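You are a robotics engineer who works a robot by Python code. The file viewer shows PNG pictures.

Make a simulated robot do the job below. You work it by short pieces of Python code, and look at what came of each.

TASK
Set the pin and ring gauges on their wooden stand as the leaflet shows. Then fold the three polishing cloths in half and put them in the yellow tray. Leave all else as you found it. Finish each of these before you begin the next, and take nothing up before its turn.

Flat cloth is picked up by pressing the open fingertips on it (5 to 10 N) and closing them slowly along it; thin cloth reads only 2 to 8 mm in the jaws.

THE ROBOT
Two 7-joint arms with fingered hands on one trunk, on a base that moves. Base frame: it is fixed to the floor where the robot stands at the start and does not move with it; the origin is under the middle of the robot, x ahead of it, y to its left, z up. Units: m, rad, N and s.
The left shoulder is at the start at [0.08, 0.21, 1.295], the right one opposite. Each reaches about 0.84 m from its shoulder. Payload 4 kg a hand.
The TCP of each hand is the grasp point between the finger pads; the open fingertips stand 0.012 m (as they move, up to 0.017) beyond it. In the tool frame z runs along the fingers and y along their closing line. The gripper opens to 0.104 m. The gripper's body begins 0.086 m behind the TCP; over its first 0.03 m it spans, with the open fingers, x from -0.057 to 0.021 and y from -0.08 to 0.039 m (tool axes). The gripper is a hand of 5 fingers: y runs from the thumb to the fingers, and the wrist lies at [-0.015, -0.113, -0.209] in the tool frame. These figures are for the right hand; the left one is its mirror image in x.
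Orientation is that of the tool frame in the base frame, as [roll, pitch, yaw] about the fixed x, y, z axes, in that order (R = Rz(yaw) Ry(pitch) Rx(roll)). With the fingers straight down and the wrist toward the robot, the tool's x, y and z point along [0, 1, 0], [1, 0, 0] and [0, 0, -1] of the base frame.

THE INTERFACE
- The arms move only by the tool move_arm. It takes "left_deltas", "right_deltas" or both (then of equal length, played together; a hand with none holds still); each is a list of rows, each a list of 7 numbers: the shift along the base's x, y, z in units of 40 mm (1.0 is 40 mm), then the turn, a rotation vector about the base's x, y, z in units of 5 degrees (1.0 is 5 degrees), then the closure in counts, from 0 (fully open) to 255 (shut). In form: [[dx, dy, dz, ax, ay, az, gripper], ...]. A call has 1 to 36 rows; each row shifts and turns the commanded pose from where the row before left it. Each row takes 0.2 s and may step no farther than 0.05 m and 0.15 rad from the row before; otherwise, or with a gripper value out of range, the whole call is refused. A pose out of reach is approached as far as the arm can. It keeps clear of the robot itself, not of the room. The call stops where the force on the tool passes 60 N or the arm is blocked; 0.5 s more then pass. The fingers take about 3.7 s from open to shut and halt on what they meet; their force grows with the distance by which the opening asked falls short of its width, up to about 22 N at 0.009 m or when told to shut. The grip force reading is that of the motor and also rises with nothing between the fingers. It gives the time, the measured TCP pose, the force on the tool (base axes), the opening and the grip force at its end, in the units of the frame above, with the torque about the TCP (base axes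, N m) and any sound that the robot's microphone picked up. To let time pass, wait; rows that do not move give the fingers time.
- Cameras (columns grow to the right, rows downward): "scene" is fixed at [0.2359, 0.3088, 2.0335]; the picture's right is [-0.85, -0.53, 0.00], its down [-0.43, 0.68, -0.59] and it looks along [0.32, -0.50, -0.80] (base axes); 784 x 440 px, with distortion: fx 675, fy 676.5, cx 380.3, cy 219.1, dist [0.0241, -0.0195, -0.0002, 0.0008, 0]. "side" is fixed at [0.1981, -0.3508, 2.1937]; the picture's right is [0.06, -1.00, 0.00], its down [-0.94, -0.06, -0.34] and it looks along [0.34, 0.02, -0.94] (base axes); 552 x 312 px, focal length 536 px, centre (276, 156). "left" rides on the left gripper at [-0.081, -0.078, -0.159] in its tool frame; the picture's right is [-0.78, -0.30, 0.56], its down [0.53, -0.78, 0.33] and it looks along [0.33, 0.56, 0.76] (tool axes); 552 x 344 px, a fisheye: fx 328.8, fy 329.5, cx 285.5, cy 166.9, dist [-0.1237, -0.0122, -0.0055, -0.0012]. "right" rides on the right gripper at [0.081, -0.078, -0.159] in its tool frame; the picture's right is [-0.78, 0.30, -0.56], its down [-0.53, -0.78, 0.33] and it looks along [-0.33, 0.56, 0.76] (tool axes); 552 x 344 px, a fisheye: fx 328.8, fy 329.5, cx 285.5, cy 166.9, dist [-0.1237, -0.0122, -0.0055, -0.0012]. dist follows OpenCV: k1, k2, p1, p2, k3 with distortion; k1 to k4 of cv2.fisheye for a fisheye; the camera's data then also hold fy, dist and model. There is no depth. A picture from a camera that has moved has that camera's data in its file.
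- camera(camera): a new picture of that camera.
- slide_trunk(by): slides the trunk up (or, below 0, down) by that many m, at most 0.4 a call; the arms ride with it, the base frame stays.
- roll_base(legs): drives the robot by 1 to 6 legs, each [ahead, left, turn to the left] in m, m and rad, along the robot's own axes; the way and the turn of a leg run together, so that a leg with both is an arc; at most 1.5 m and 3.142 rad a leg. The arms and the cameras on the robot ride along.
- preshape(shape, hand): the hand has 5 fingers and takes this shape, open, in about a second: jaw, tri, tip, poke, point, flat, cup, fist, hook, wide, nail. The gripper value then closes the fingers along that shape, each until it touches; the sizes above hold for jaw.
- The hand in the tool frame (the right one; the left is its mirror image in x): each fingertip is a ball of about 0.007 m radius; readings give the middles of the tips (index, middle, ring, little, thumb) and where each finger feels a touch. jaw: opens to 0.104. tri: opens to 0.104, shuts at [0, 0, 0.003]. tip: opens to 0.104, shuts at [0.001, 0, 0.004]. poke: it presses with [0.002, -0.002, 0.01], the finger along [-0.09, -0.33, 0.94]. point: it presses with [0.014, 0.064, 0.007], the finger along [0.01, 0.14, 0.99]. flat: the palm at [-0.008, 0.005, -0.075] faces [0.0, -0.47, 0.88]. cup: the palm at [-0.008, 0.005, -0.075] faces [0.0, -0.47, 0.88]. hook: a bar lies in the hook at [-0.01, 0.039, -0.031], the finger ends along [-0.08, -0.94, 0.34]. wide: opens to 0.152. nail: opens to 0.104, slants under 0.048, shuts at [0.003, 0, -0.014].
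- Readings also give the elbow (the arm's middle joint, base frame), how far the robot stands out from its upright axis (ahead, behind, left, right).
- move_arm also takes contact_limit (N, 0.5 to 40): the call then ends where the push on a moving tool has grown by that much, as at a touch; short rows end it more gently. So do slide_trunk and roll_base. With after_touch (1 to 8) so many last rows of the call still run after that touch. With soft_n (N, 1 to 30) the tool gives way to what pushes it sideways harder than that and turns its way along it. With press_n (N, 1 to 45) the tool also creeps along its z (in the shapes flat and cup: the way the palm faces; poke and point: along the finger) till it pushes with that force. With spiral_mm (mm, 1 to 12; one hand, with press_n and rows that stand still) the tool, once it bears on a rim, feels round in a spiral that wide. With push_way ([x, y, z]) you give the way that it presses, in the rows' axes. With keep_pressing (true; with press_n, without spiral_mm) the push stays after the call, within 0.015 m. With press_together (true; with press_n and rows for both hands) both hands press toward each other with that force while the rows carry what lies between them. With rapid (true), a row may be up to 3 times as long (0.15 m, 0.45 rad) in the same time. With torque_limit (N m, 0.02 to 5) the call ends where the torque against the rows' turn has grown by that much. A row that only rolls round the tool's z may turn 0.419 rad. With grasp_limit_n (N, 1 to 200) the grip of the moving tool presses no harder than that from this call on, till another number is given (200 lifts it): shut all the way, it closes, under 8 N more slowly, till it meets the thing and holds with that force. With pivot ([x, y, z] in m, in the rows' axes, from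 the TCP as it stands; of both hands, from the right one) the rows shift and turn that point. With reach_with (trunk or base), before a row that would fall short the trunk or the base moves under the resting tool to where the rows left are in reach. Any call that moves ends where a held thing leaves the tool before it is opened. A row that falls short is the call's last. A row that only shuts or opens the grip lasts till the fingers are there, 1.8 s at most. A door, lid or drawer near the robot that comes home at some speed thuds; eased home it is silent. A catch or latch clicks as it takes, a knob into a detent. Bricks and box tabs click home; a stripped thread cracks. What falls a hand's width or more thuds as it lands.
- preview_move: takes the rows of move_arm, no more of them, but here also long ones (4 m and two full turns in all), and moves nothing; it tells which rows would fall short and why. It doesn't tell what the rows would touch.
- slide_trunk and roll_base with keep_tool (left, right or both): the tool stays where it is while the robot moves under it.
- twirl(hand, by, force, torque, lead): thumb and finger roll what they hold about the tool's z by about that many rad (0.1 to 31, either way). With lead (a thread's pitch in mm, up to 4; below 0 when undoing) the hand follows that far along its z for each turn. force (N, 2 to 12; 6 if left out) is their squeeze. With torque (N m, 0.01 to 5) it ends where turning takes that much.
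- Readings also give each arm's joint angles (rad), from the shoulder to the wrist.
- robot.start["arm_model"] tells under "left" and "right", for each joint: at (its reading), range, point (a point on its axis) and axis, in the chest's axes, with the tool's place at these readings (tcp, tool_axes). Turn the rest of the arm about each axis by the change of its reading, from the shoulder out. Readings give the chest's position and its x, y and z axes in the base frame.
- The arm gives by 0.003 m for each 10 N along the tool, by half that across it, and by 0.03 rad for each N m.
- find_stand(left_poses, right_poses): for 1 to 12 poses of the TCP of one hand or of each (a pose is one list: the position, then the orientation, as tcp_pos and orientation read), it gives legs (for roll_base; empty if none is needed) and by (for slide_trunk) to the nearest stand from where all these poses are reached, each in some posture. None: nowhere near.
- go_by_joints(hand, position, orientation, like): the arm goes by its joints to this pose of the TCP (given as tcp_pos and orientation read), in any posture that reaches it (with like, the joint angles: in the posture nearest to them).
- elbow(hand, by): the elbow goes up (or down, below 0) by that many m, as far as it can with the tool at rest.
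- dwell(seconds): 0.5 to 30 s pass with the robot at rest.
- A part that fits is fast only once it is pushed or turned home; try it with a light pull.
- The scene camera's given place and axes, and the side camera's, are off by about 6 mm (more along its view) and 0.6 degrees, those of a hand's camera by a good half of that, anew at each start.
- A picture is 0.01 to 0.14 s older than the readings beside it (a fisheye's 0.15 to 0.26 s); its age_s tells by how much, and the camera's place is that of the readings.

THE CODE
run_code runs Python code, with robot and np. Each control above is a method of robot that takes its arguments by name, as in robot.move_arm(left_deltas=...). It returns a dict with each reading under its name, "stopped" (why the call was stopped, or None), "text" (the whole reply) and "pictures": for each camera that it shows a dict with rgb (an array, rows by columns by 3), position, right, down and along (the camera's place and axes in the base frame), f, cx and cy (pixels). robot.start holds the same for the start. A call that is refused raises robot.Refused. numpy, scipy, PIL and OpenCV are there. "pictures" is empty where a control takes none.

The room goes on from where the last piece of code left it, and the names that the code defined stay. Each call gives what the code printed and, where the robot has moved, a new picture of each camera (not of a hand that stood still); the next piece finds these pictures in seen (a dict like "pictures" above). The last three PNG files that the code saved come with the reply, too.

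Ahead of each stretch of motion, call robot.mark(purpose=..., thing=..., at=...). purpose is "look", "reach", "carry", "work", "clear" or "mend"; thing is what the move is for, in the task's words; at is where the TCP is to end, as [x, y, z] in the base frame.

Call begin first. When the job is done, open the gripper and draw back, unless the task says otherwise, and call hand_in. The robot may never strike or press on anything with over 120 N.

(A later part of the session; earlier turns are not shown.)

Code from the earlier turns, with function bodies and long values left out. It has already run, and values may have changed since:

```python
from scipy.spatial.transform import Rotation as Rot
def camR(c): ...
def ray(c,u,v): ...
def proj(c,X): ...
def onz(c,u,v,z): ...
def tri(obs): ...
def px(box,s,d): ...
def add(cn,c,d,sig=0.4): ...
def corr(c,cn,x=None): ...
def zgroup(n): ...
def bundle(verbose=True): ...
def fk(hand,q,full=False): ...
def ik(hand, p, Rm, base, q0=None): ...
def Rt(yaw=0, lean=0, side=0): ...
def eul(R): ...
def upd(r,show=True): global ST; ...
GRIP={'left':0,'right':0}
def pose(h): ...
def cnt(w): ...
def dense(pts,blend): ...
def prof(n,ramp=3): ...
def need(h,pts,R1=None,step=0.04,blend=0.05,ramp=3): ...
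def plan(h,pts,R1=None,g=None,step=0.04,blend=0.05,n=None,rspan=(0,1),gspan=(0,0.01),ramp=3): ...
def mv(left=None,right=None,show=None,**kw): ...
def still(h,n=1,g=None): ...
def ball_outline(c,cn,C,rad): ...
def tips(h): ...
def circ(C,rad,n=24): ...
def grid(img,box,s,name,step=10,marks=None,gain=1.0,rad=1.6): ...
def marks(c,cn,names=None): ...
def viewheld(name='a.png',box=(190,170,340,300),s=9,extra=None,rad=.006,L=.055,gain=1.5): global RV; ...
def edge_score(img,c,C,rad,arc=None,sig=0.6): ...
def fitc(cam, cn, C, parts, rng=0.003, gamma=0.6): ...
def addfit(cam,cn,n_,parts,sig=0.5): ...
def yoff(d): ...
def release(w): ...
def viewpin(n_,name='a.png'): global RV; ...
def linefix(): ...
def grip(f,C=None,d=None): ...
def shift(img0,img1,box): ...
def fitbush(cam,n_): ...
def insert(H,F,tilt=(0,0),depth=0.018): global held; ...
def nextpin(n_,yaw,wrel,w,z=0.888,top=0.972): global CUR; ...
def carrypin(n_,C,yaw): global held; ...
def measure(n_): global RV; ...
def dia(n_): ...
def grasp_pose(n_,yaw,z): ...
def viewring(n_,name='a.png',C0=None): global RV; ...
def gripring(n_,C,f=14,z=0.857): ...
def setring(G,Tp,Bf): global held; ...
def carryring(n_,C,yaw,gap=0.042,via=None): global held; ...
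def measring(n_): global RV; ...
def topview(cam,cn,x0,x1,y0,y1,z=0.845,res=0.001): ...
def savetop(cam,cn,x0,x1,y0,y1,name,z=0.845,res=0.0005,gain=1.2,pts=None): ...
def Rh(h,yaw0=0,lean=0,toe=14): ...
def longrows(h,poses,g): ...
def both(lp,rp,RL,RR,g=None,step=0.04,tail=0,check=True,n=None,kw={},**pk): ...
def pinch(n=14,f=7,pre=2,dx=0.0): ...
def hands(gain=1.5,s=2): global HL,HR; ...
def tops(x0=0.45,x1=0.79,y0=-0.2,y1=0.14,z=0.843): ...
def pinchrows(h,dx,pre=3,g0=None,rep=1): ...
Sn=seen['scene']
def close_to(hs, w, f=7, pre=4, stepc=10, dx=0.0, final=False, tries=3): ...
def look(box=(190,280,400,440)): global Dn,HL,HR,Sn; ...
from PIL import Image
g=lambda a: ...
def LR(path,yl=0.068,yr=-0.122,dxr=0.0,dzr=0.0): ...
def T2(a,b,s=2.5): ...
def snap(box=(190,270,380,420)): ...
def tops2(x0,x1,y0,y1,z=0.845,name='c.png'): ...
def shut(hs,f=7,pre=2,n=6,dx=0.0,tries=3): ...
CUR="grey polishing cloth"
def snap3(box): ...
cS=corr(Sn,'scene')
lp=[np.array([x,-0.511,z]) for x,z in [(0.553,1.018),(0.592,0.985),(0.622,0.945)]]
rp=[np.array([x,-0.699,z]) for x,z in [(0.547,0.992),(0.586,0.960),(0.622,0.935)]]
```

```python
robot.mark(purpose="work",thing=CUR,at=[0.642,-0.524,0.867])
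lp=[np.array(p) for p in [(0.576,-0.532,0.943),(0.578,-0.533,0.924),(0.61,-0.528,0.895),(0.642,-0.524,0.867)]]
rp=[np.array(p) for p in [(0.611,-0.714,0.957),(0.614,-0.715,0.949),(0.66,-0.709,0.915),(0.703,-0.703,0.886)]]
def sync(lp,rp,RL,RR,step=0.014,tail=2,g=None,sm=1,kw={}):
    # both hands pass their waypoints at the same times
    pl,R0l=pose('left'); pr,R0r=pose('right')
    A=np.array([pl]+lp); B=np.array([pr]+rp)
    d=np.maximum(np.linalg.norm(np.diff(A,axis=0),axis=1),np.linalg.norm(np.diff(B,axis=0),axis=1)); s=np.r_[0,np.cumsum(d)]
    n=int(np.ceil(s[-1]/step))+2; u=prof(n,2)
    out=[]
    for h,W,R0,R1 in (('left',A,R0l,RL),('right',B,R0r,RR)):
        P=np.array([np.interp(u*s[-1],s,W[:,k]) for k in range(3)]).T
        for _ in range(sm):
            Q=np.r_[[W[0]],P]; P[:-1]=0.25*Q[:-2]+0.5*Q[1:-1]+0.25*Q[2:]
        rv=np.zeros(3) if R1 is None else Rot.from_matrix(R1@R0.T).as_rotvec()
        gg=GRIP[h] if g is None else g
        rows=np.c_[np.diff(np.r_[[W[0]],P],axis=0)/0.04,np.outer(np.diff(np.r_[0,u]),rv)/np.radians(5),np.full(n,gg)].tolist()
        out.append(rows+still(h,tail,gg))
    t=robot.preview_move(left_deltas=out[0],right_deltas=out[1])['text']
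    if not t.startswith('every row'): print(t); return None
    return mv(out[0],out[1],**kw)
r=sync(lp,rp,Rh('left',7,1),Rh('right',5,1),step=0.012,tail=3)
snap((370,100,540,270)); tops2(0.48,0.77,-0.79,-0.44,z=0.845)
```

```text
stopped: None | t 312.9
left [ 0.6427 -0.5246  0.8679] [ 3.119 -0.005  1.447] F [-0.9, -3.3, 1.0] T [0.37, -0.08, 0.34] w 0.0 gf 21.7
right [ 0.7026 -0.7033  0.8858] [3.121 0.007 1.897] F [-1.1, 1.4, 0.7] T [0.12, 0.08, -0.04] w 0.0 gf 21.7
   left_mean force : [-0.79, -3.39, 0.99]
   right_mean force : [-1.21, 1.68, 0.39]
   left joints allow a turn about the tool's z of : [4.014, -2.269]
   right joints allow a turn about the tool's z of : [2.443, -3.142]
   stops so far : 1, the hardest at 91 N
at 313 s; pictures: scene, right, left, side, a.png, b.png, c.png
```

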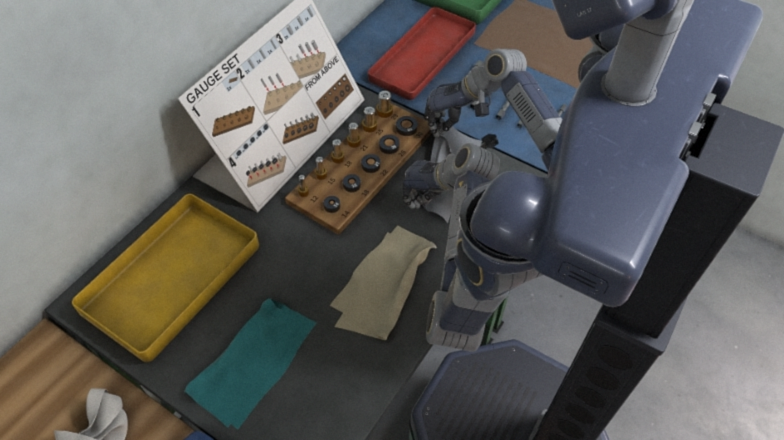

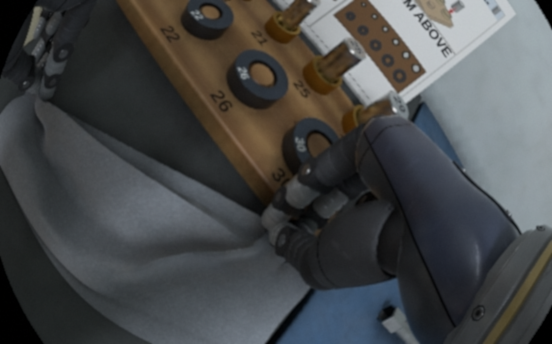

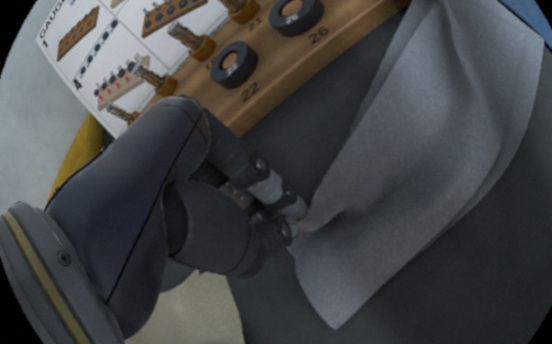

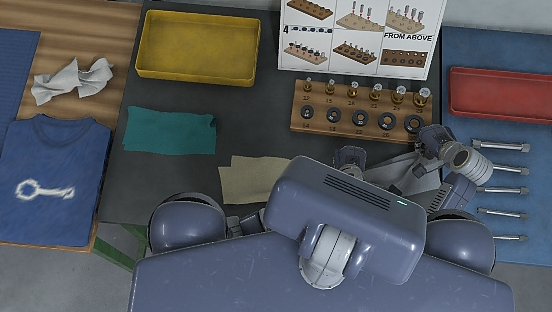

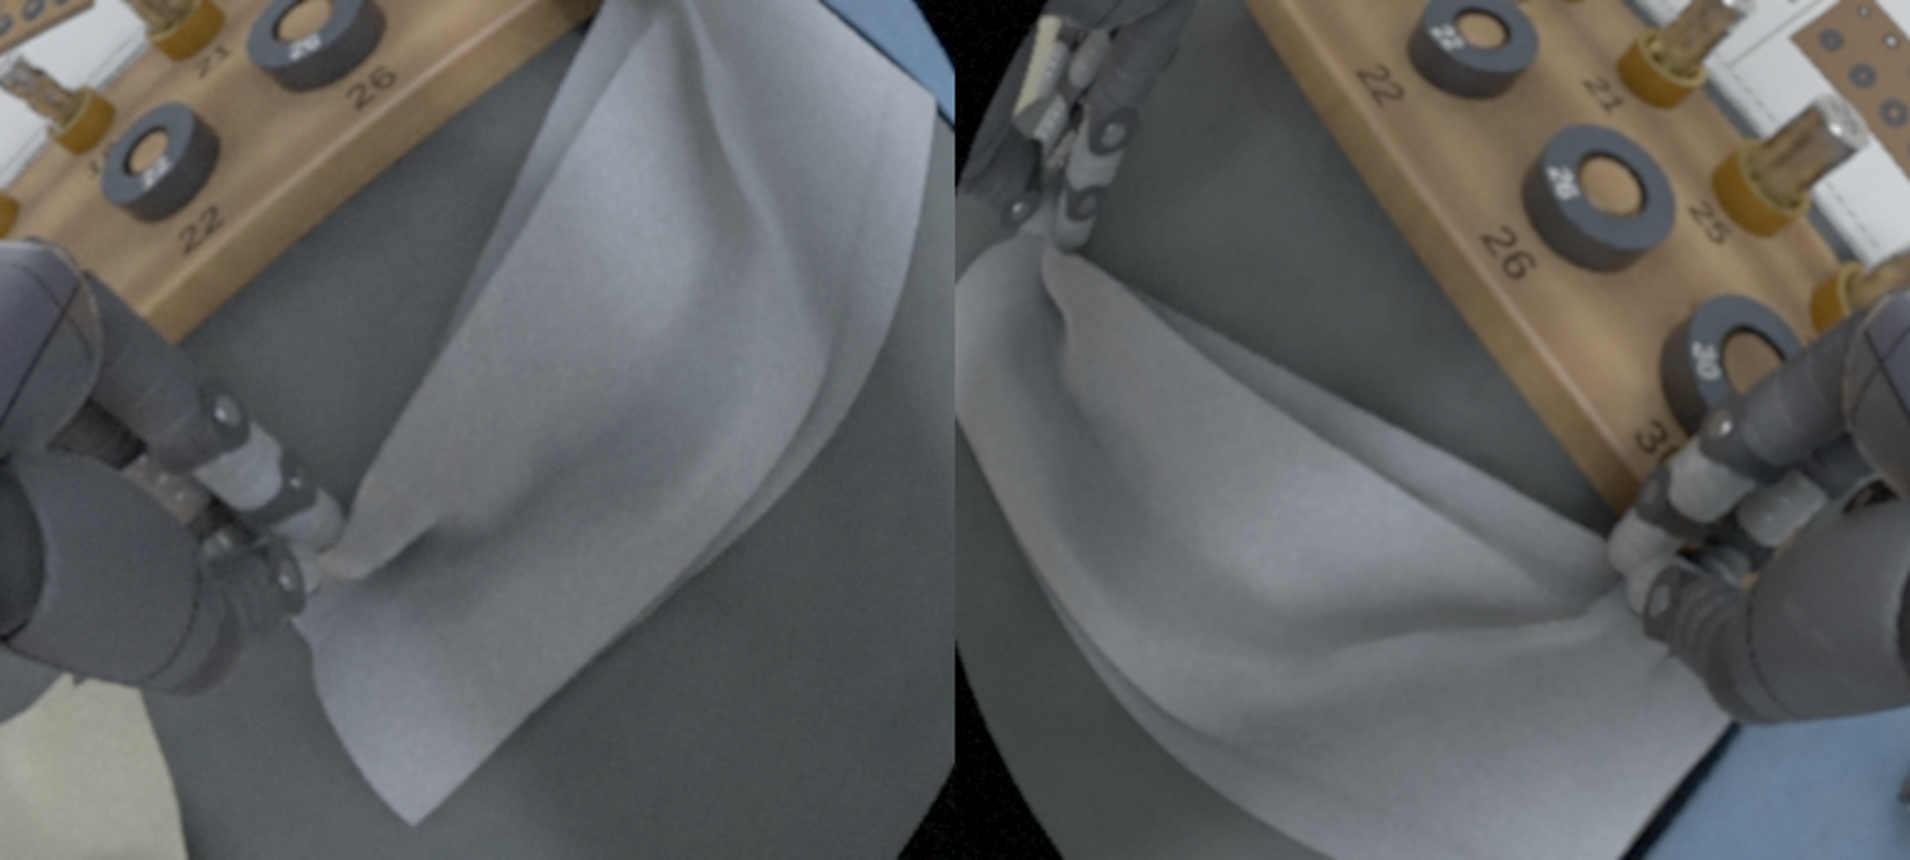

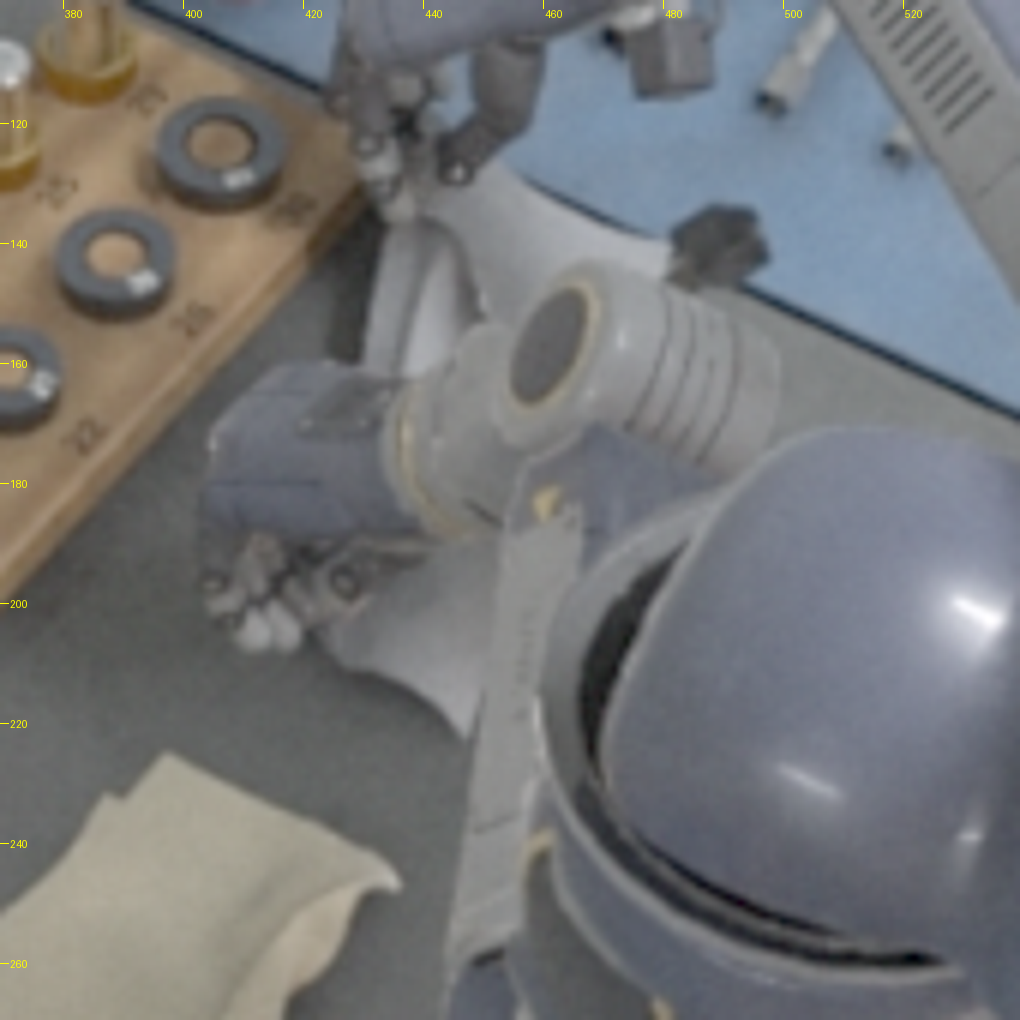

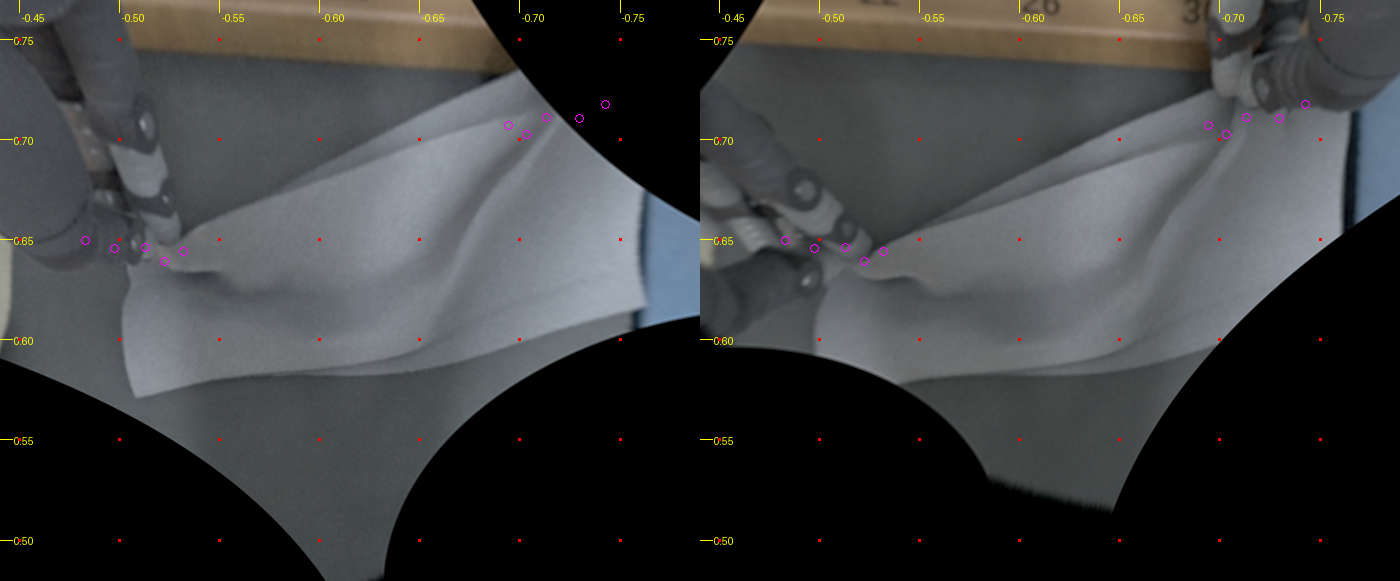

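```python
robot.mark(purpose="mend",thing=CUR,at=[0.655,-0.524,0.90])
gs=[215,200,185,170]
rows=[[0.001/.04,0,0.0015/.04,0,0,0,x] for x in gs]+[[0,0,0.002/.04,0,0,0,160],[0.002/.04,0,0.01/.04,0,0,0,155],[0.003/.04,0,0.012/.04,0,0,0,150],[0.002/.04,0,0.005/.04,0,0,0,150]]+[[0,0,0,0,0,0,150]]*3
r=mv(rows)
snap((370,100,540,270)); tops2(0.48,0.77,-0.79,-0.44,z=0.845)
grid(Sn['rgb'],(390,160,470,240),13,'b.png',gain=1.6,step=10)
```

```text
stopped: None | t 315.2
left [ 0.6533 -0.5249  0.9028] [ 3.119 -0.005  1.447] F [-0.6, -0.7, 0.1] T [0.19, -0.09, 0.08] w 0.042 gf 0.1
   left_mean force : [-0.6, -0.71, 0.1]
   right_mean force : [-0.36, -0.22, 0.93]
   left joints allow a turn about the tool's z of : [4.014, -2.443]
   stops so far : 1, the hardest at 91 N
at 315 s; pictures: scene, left, side, a.png, c.png, b.png
```

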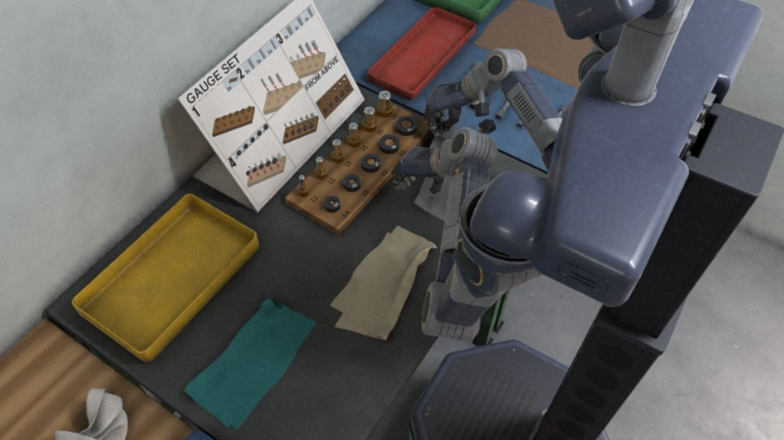

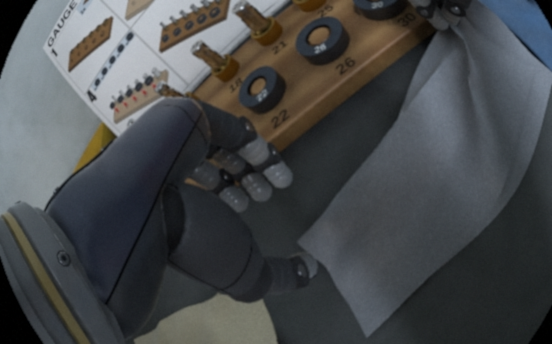

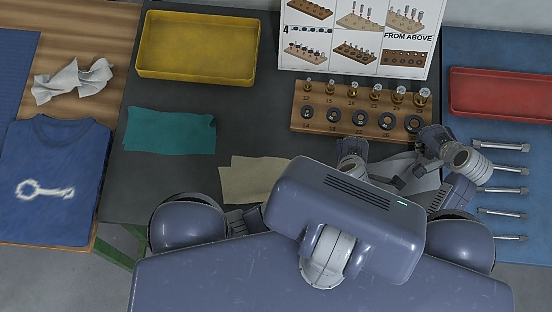

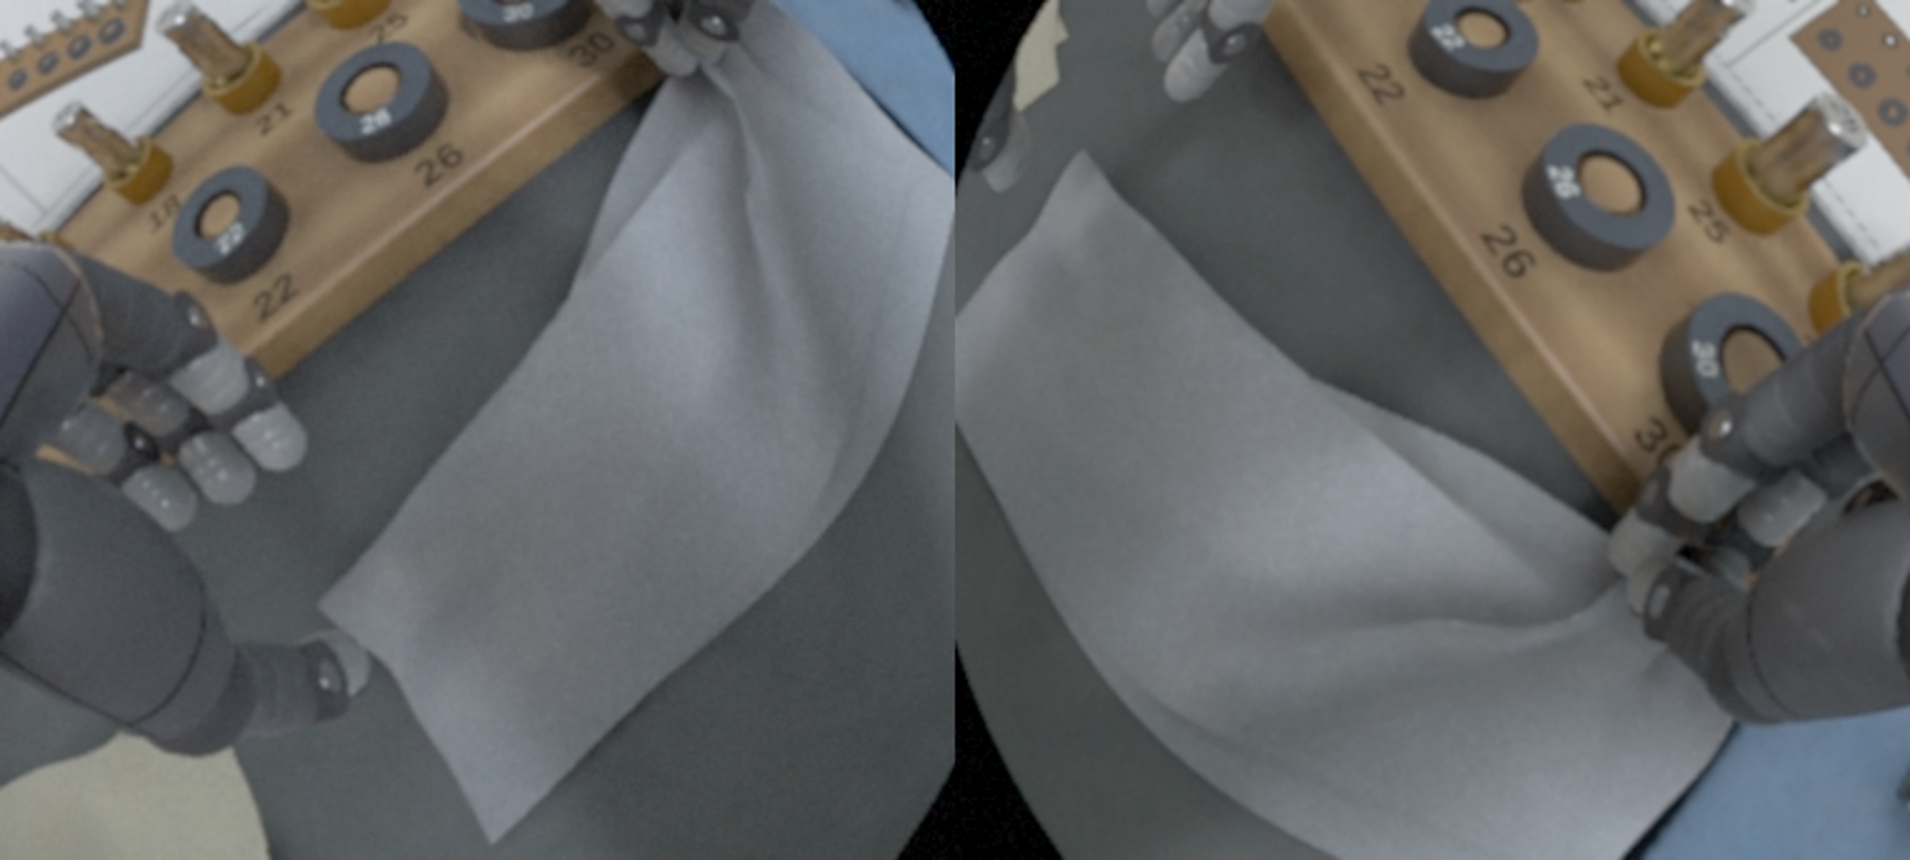

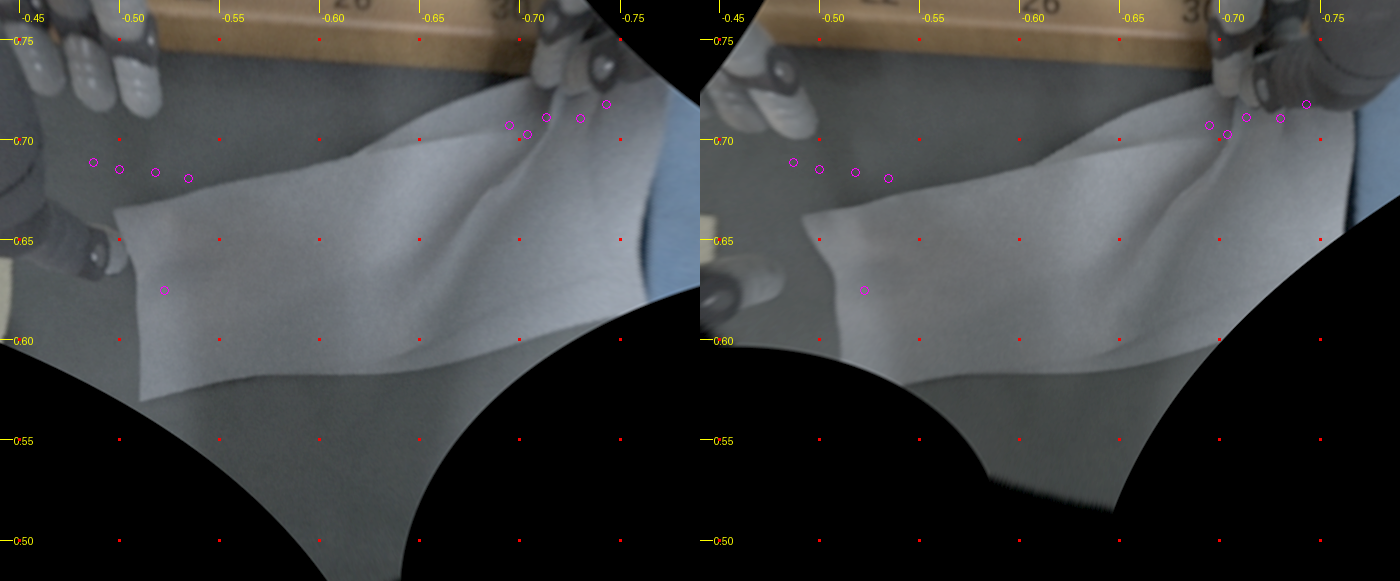

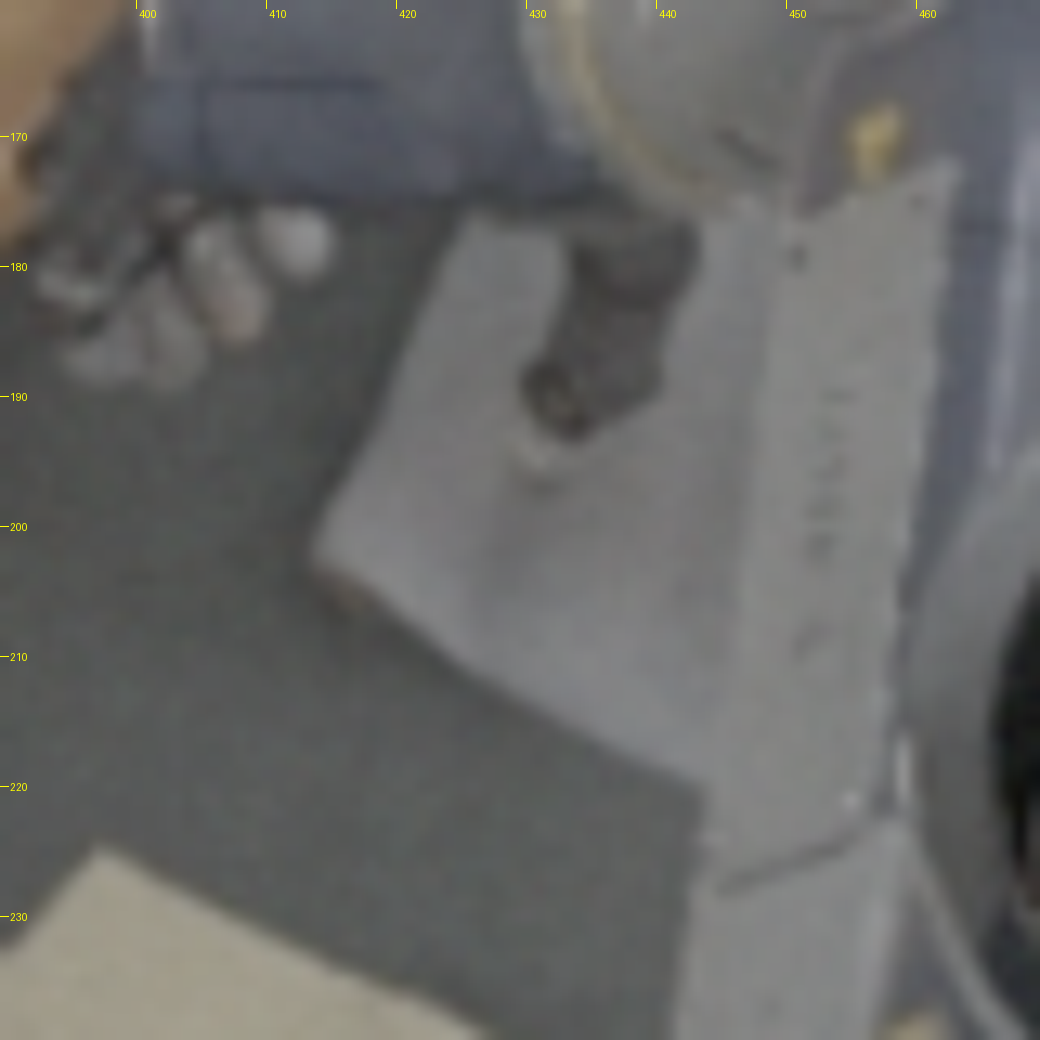

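```python
tip=T2((319+425,604),(1086-955,150))[0]; print('lip',tip)
print('mid',T2((567+425,300),(1310-955,377)))
p=np.array([tip[0]-0.004,-0.524,0.856])
robot.mark(purpose="mend",thing=CUR,at=[float(v) for v in p])
rows=plan('left',[p],Rh('left',9,1),n=5,ramp=2)
r=mv(rows,contact_limit=8)
r=mv([[0,0,0,0,0,0,x] for x in (221,221)])
print(r['left_fingertips'])
snap((370,100,540,270)); tops2(0.48,0.77,-0.79,-0.44,z=0.845)
grid(HL['rgb'],(220,150,420,344),6,'b.png',gain=2.0,step=10)
```

```text
lip [ 0.6588 -0.5026  0.8576]
mid (array([ 0.6758, -0.6118,  0.8704]), array([0.51, 0.59]))
stopped: None | t 317.5
left [ 0.6548 -0.5231  0.8555] [ 3.121 -0.003  1.482] F [-0.1, -2.2, 1.0] T [0.39, -0.06, 0.07] w 0.042 gf 0.0
   left joints allow a turn about the tool's z of : [3.84, -2.094]
   stops so far : 1, the hardest at 91 N
stopped: None | t 319.2
left [ 0.6549 -0.5233  0.8558] [ 3.121 -0.003  1.482] F [0.0, -2.2, 0.9] T [0.37, -0.06, 0.06] w 0.0127 gf 3.1
   left_mean force : [-0.05, -2.23, 0.98]
   right_mean force : [-0.36, -0.25, 0.98]
   left joints allow a turn about the tool's z of : [3.84, -2.094]
   stops so far : 1, the hardest at 91 N
[[-0.0067, 0.0103, 0.0025], [0.011, 0.0111, 0.0017], [0.0276, 0.0083, -0.0002], [0.0434, 0.0106, -0.0125], [-0.0019, -0.0061, 0.0014]]
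at 319 s; pictures: scene, left, side, a.png, c.png, b.png
```

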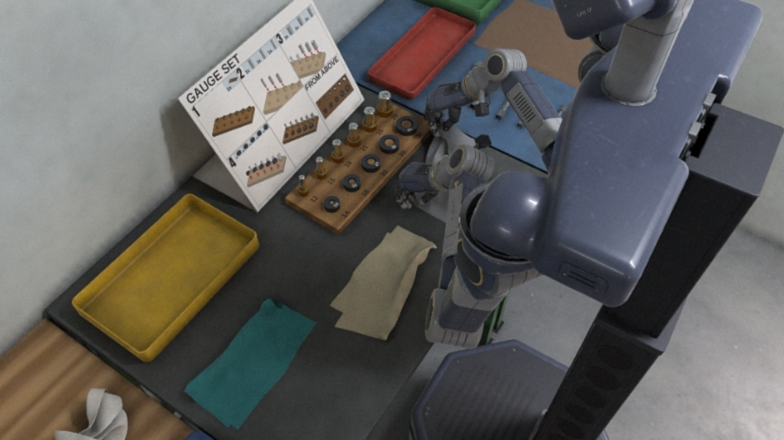

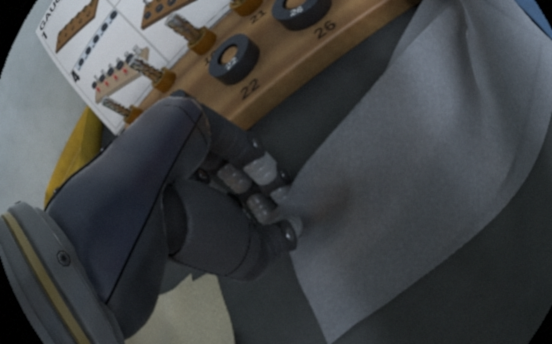

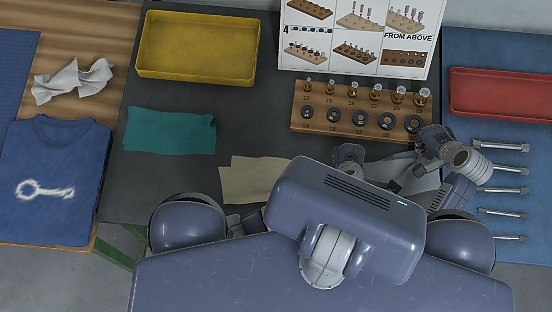

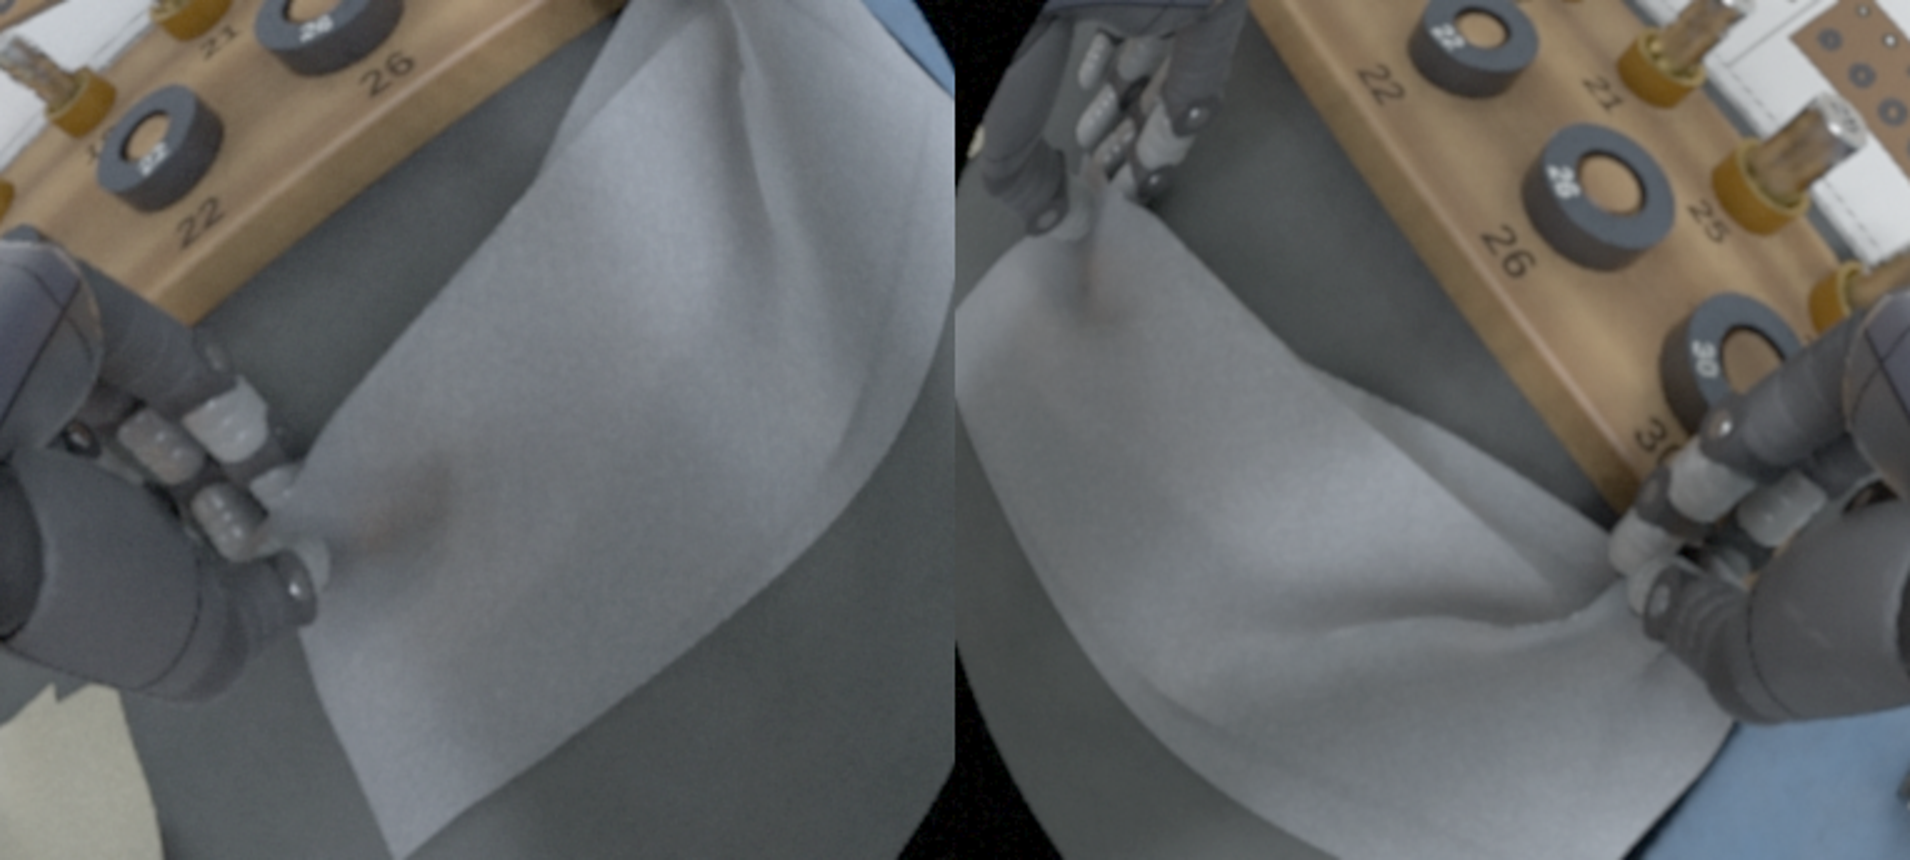

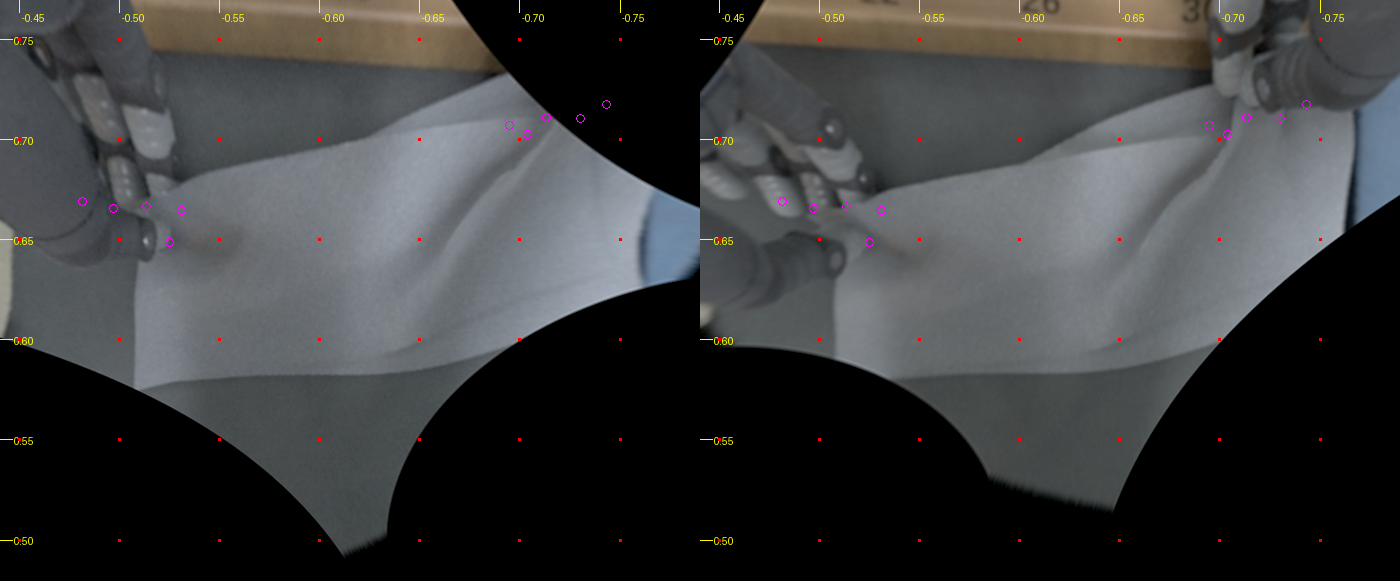

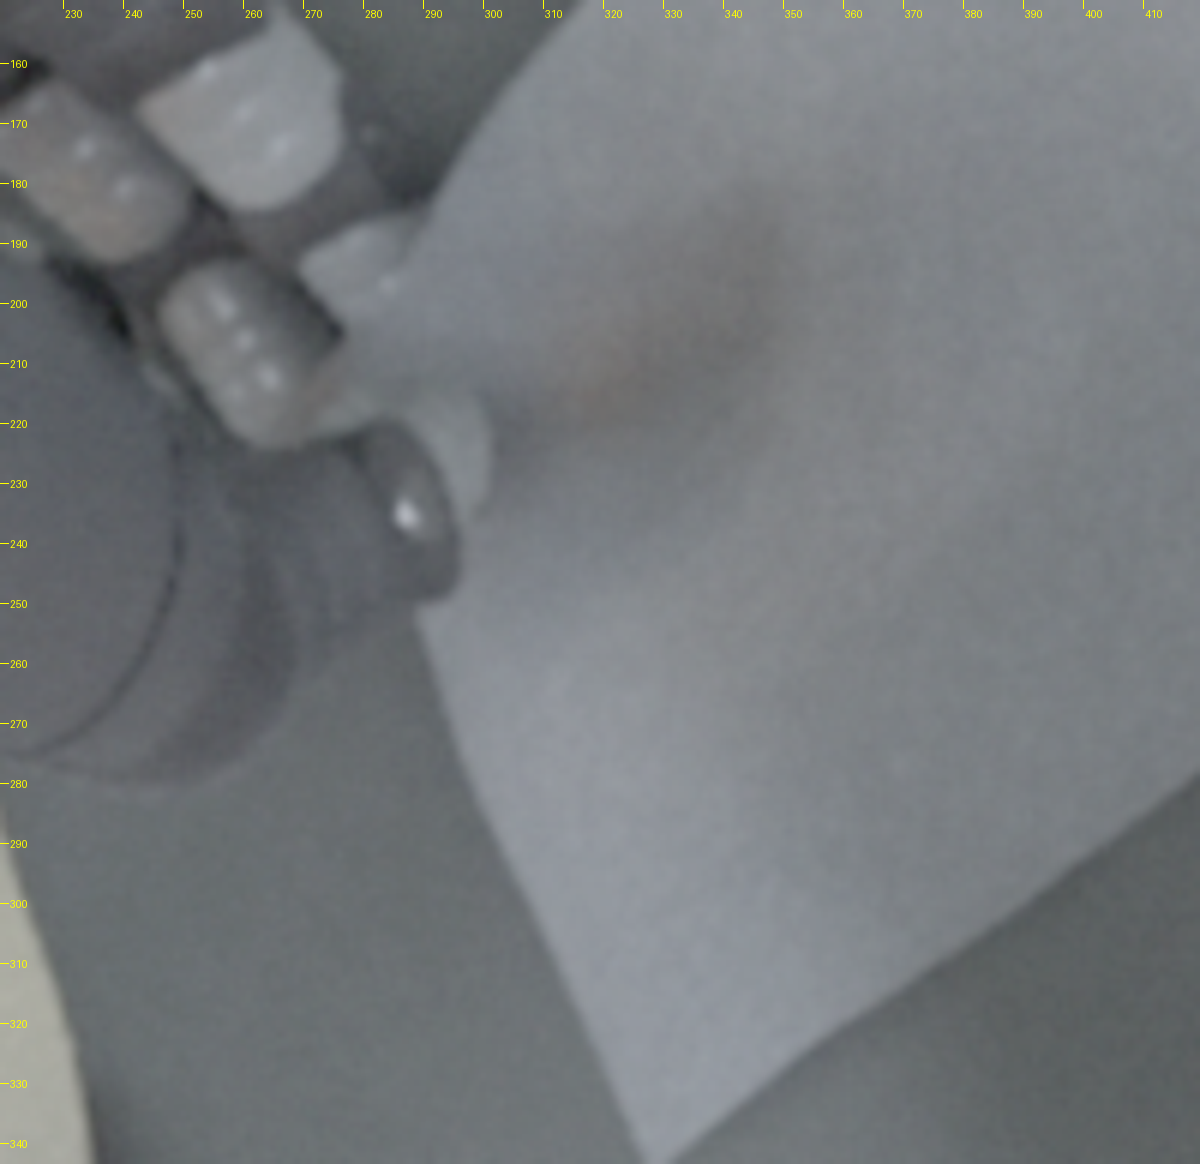

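```python
r=mv([[0,0,d/.04,0,0,0,255] for d in (0,0.001,0.004,0.006)])
if r['left_grasp_force']>12:
    robot.mark(purpose="carry",thing=CUR,at=[0.635,-0.512,1.04])
    lp=[np.array(p) for p in [(0.645,-0.522,0.93),(0.635,-0.512,1.04)]]
    rp=[np.array(p) for p in [(0.672,-0.704,0.94),(0.632,-0.696,1.04)]]
    r=sync(lp,rp,Rh('left',-2,8),Rh('right',-2,8),step=0.024,tail=3)
snap3((370,60,540,240))
```

```text
stopped: None | t 321.4
left [ 0.6551 -0.5236  0.867 ] [ 3.121 -0.003  1.482] F [-0.6, -1.4, -0.5] T [0.28, -0.33, -0.18] w 0.0 gf 22.0
   left joints allow a turn about the tool's z of : [3.84, -2.269]
   stops so far : 1, the hardest at 91 N
stopped: None | t 324.1
left [ 0.6346 -0.5121  1.0397] [ 3.011 -0.036  1.293] F [-0.4, -2.0, -0.9] T [0.26, -0.18, 0.01] w 0.0 gf 21.8
right [ 0.6321 -0.696   1.0396] [3.011 0.031 1.781] F [-0.4, -0.6, 1.0] T [0.18, 0.12, -0.05] w 0.0 gf 21.9
   left_mean force : [-0.54, -2.05, -0.79]
   right_mean force : [-0.46, -0.64, 1.15]
   left joints allow a turn about the tool's z of : [4.363, -2.967]
   right joints allow a turn about the tool's z of : [1.396, -0.349]
   stops so far : 1, the hardest at 91 N
at 324 s; pictures: scene, right, left, side, a.png, b.png, c.png
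```

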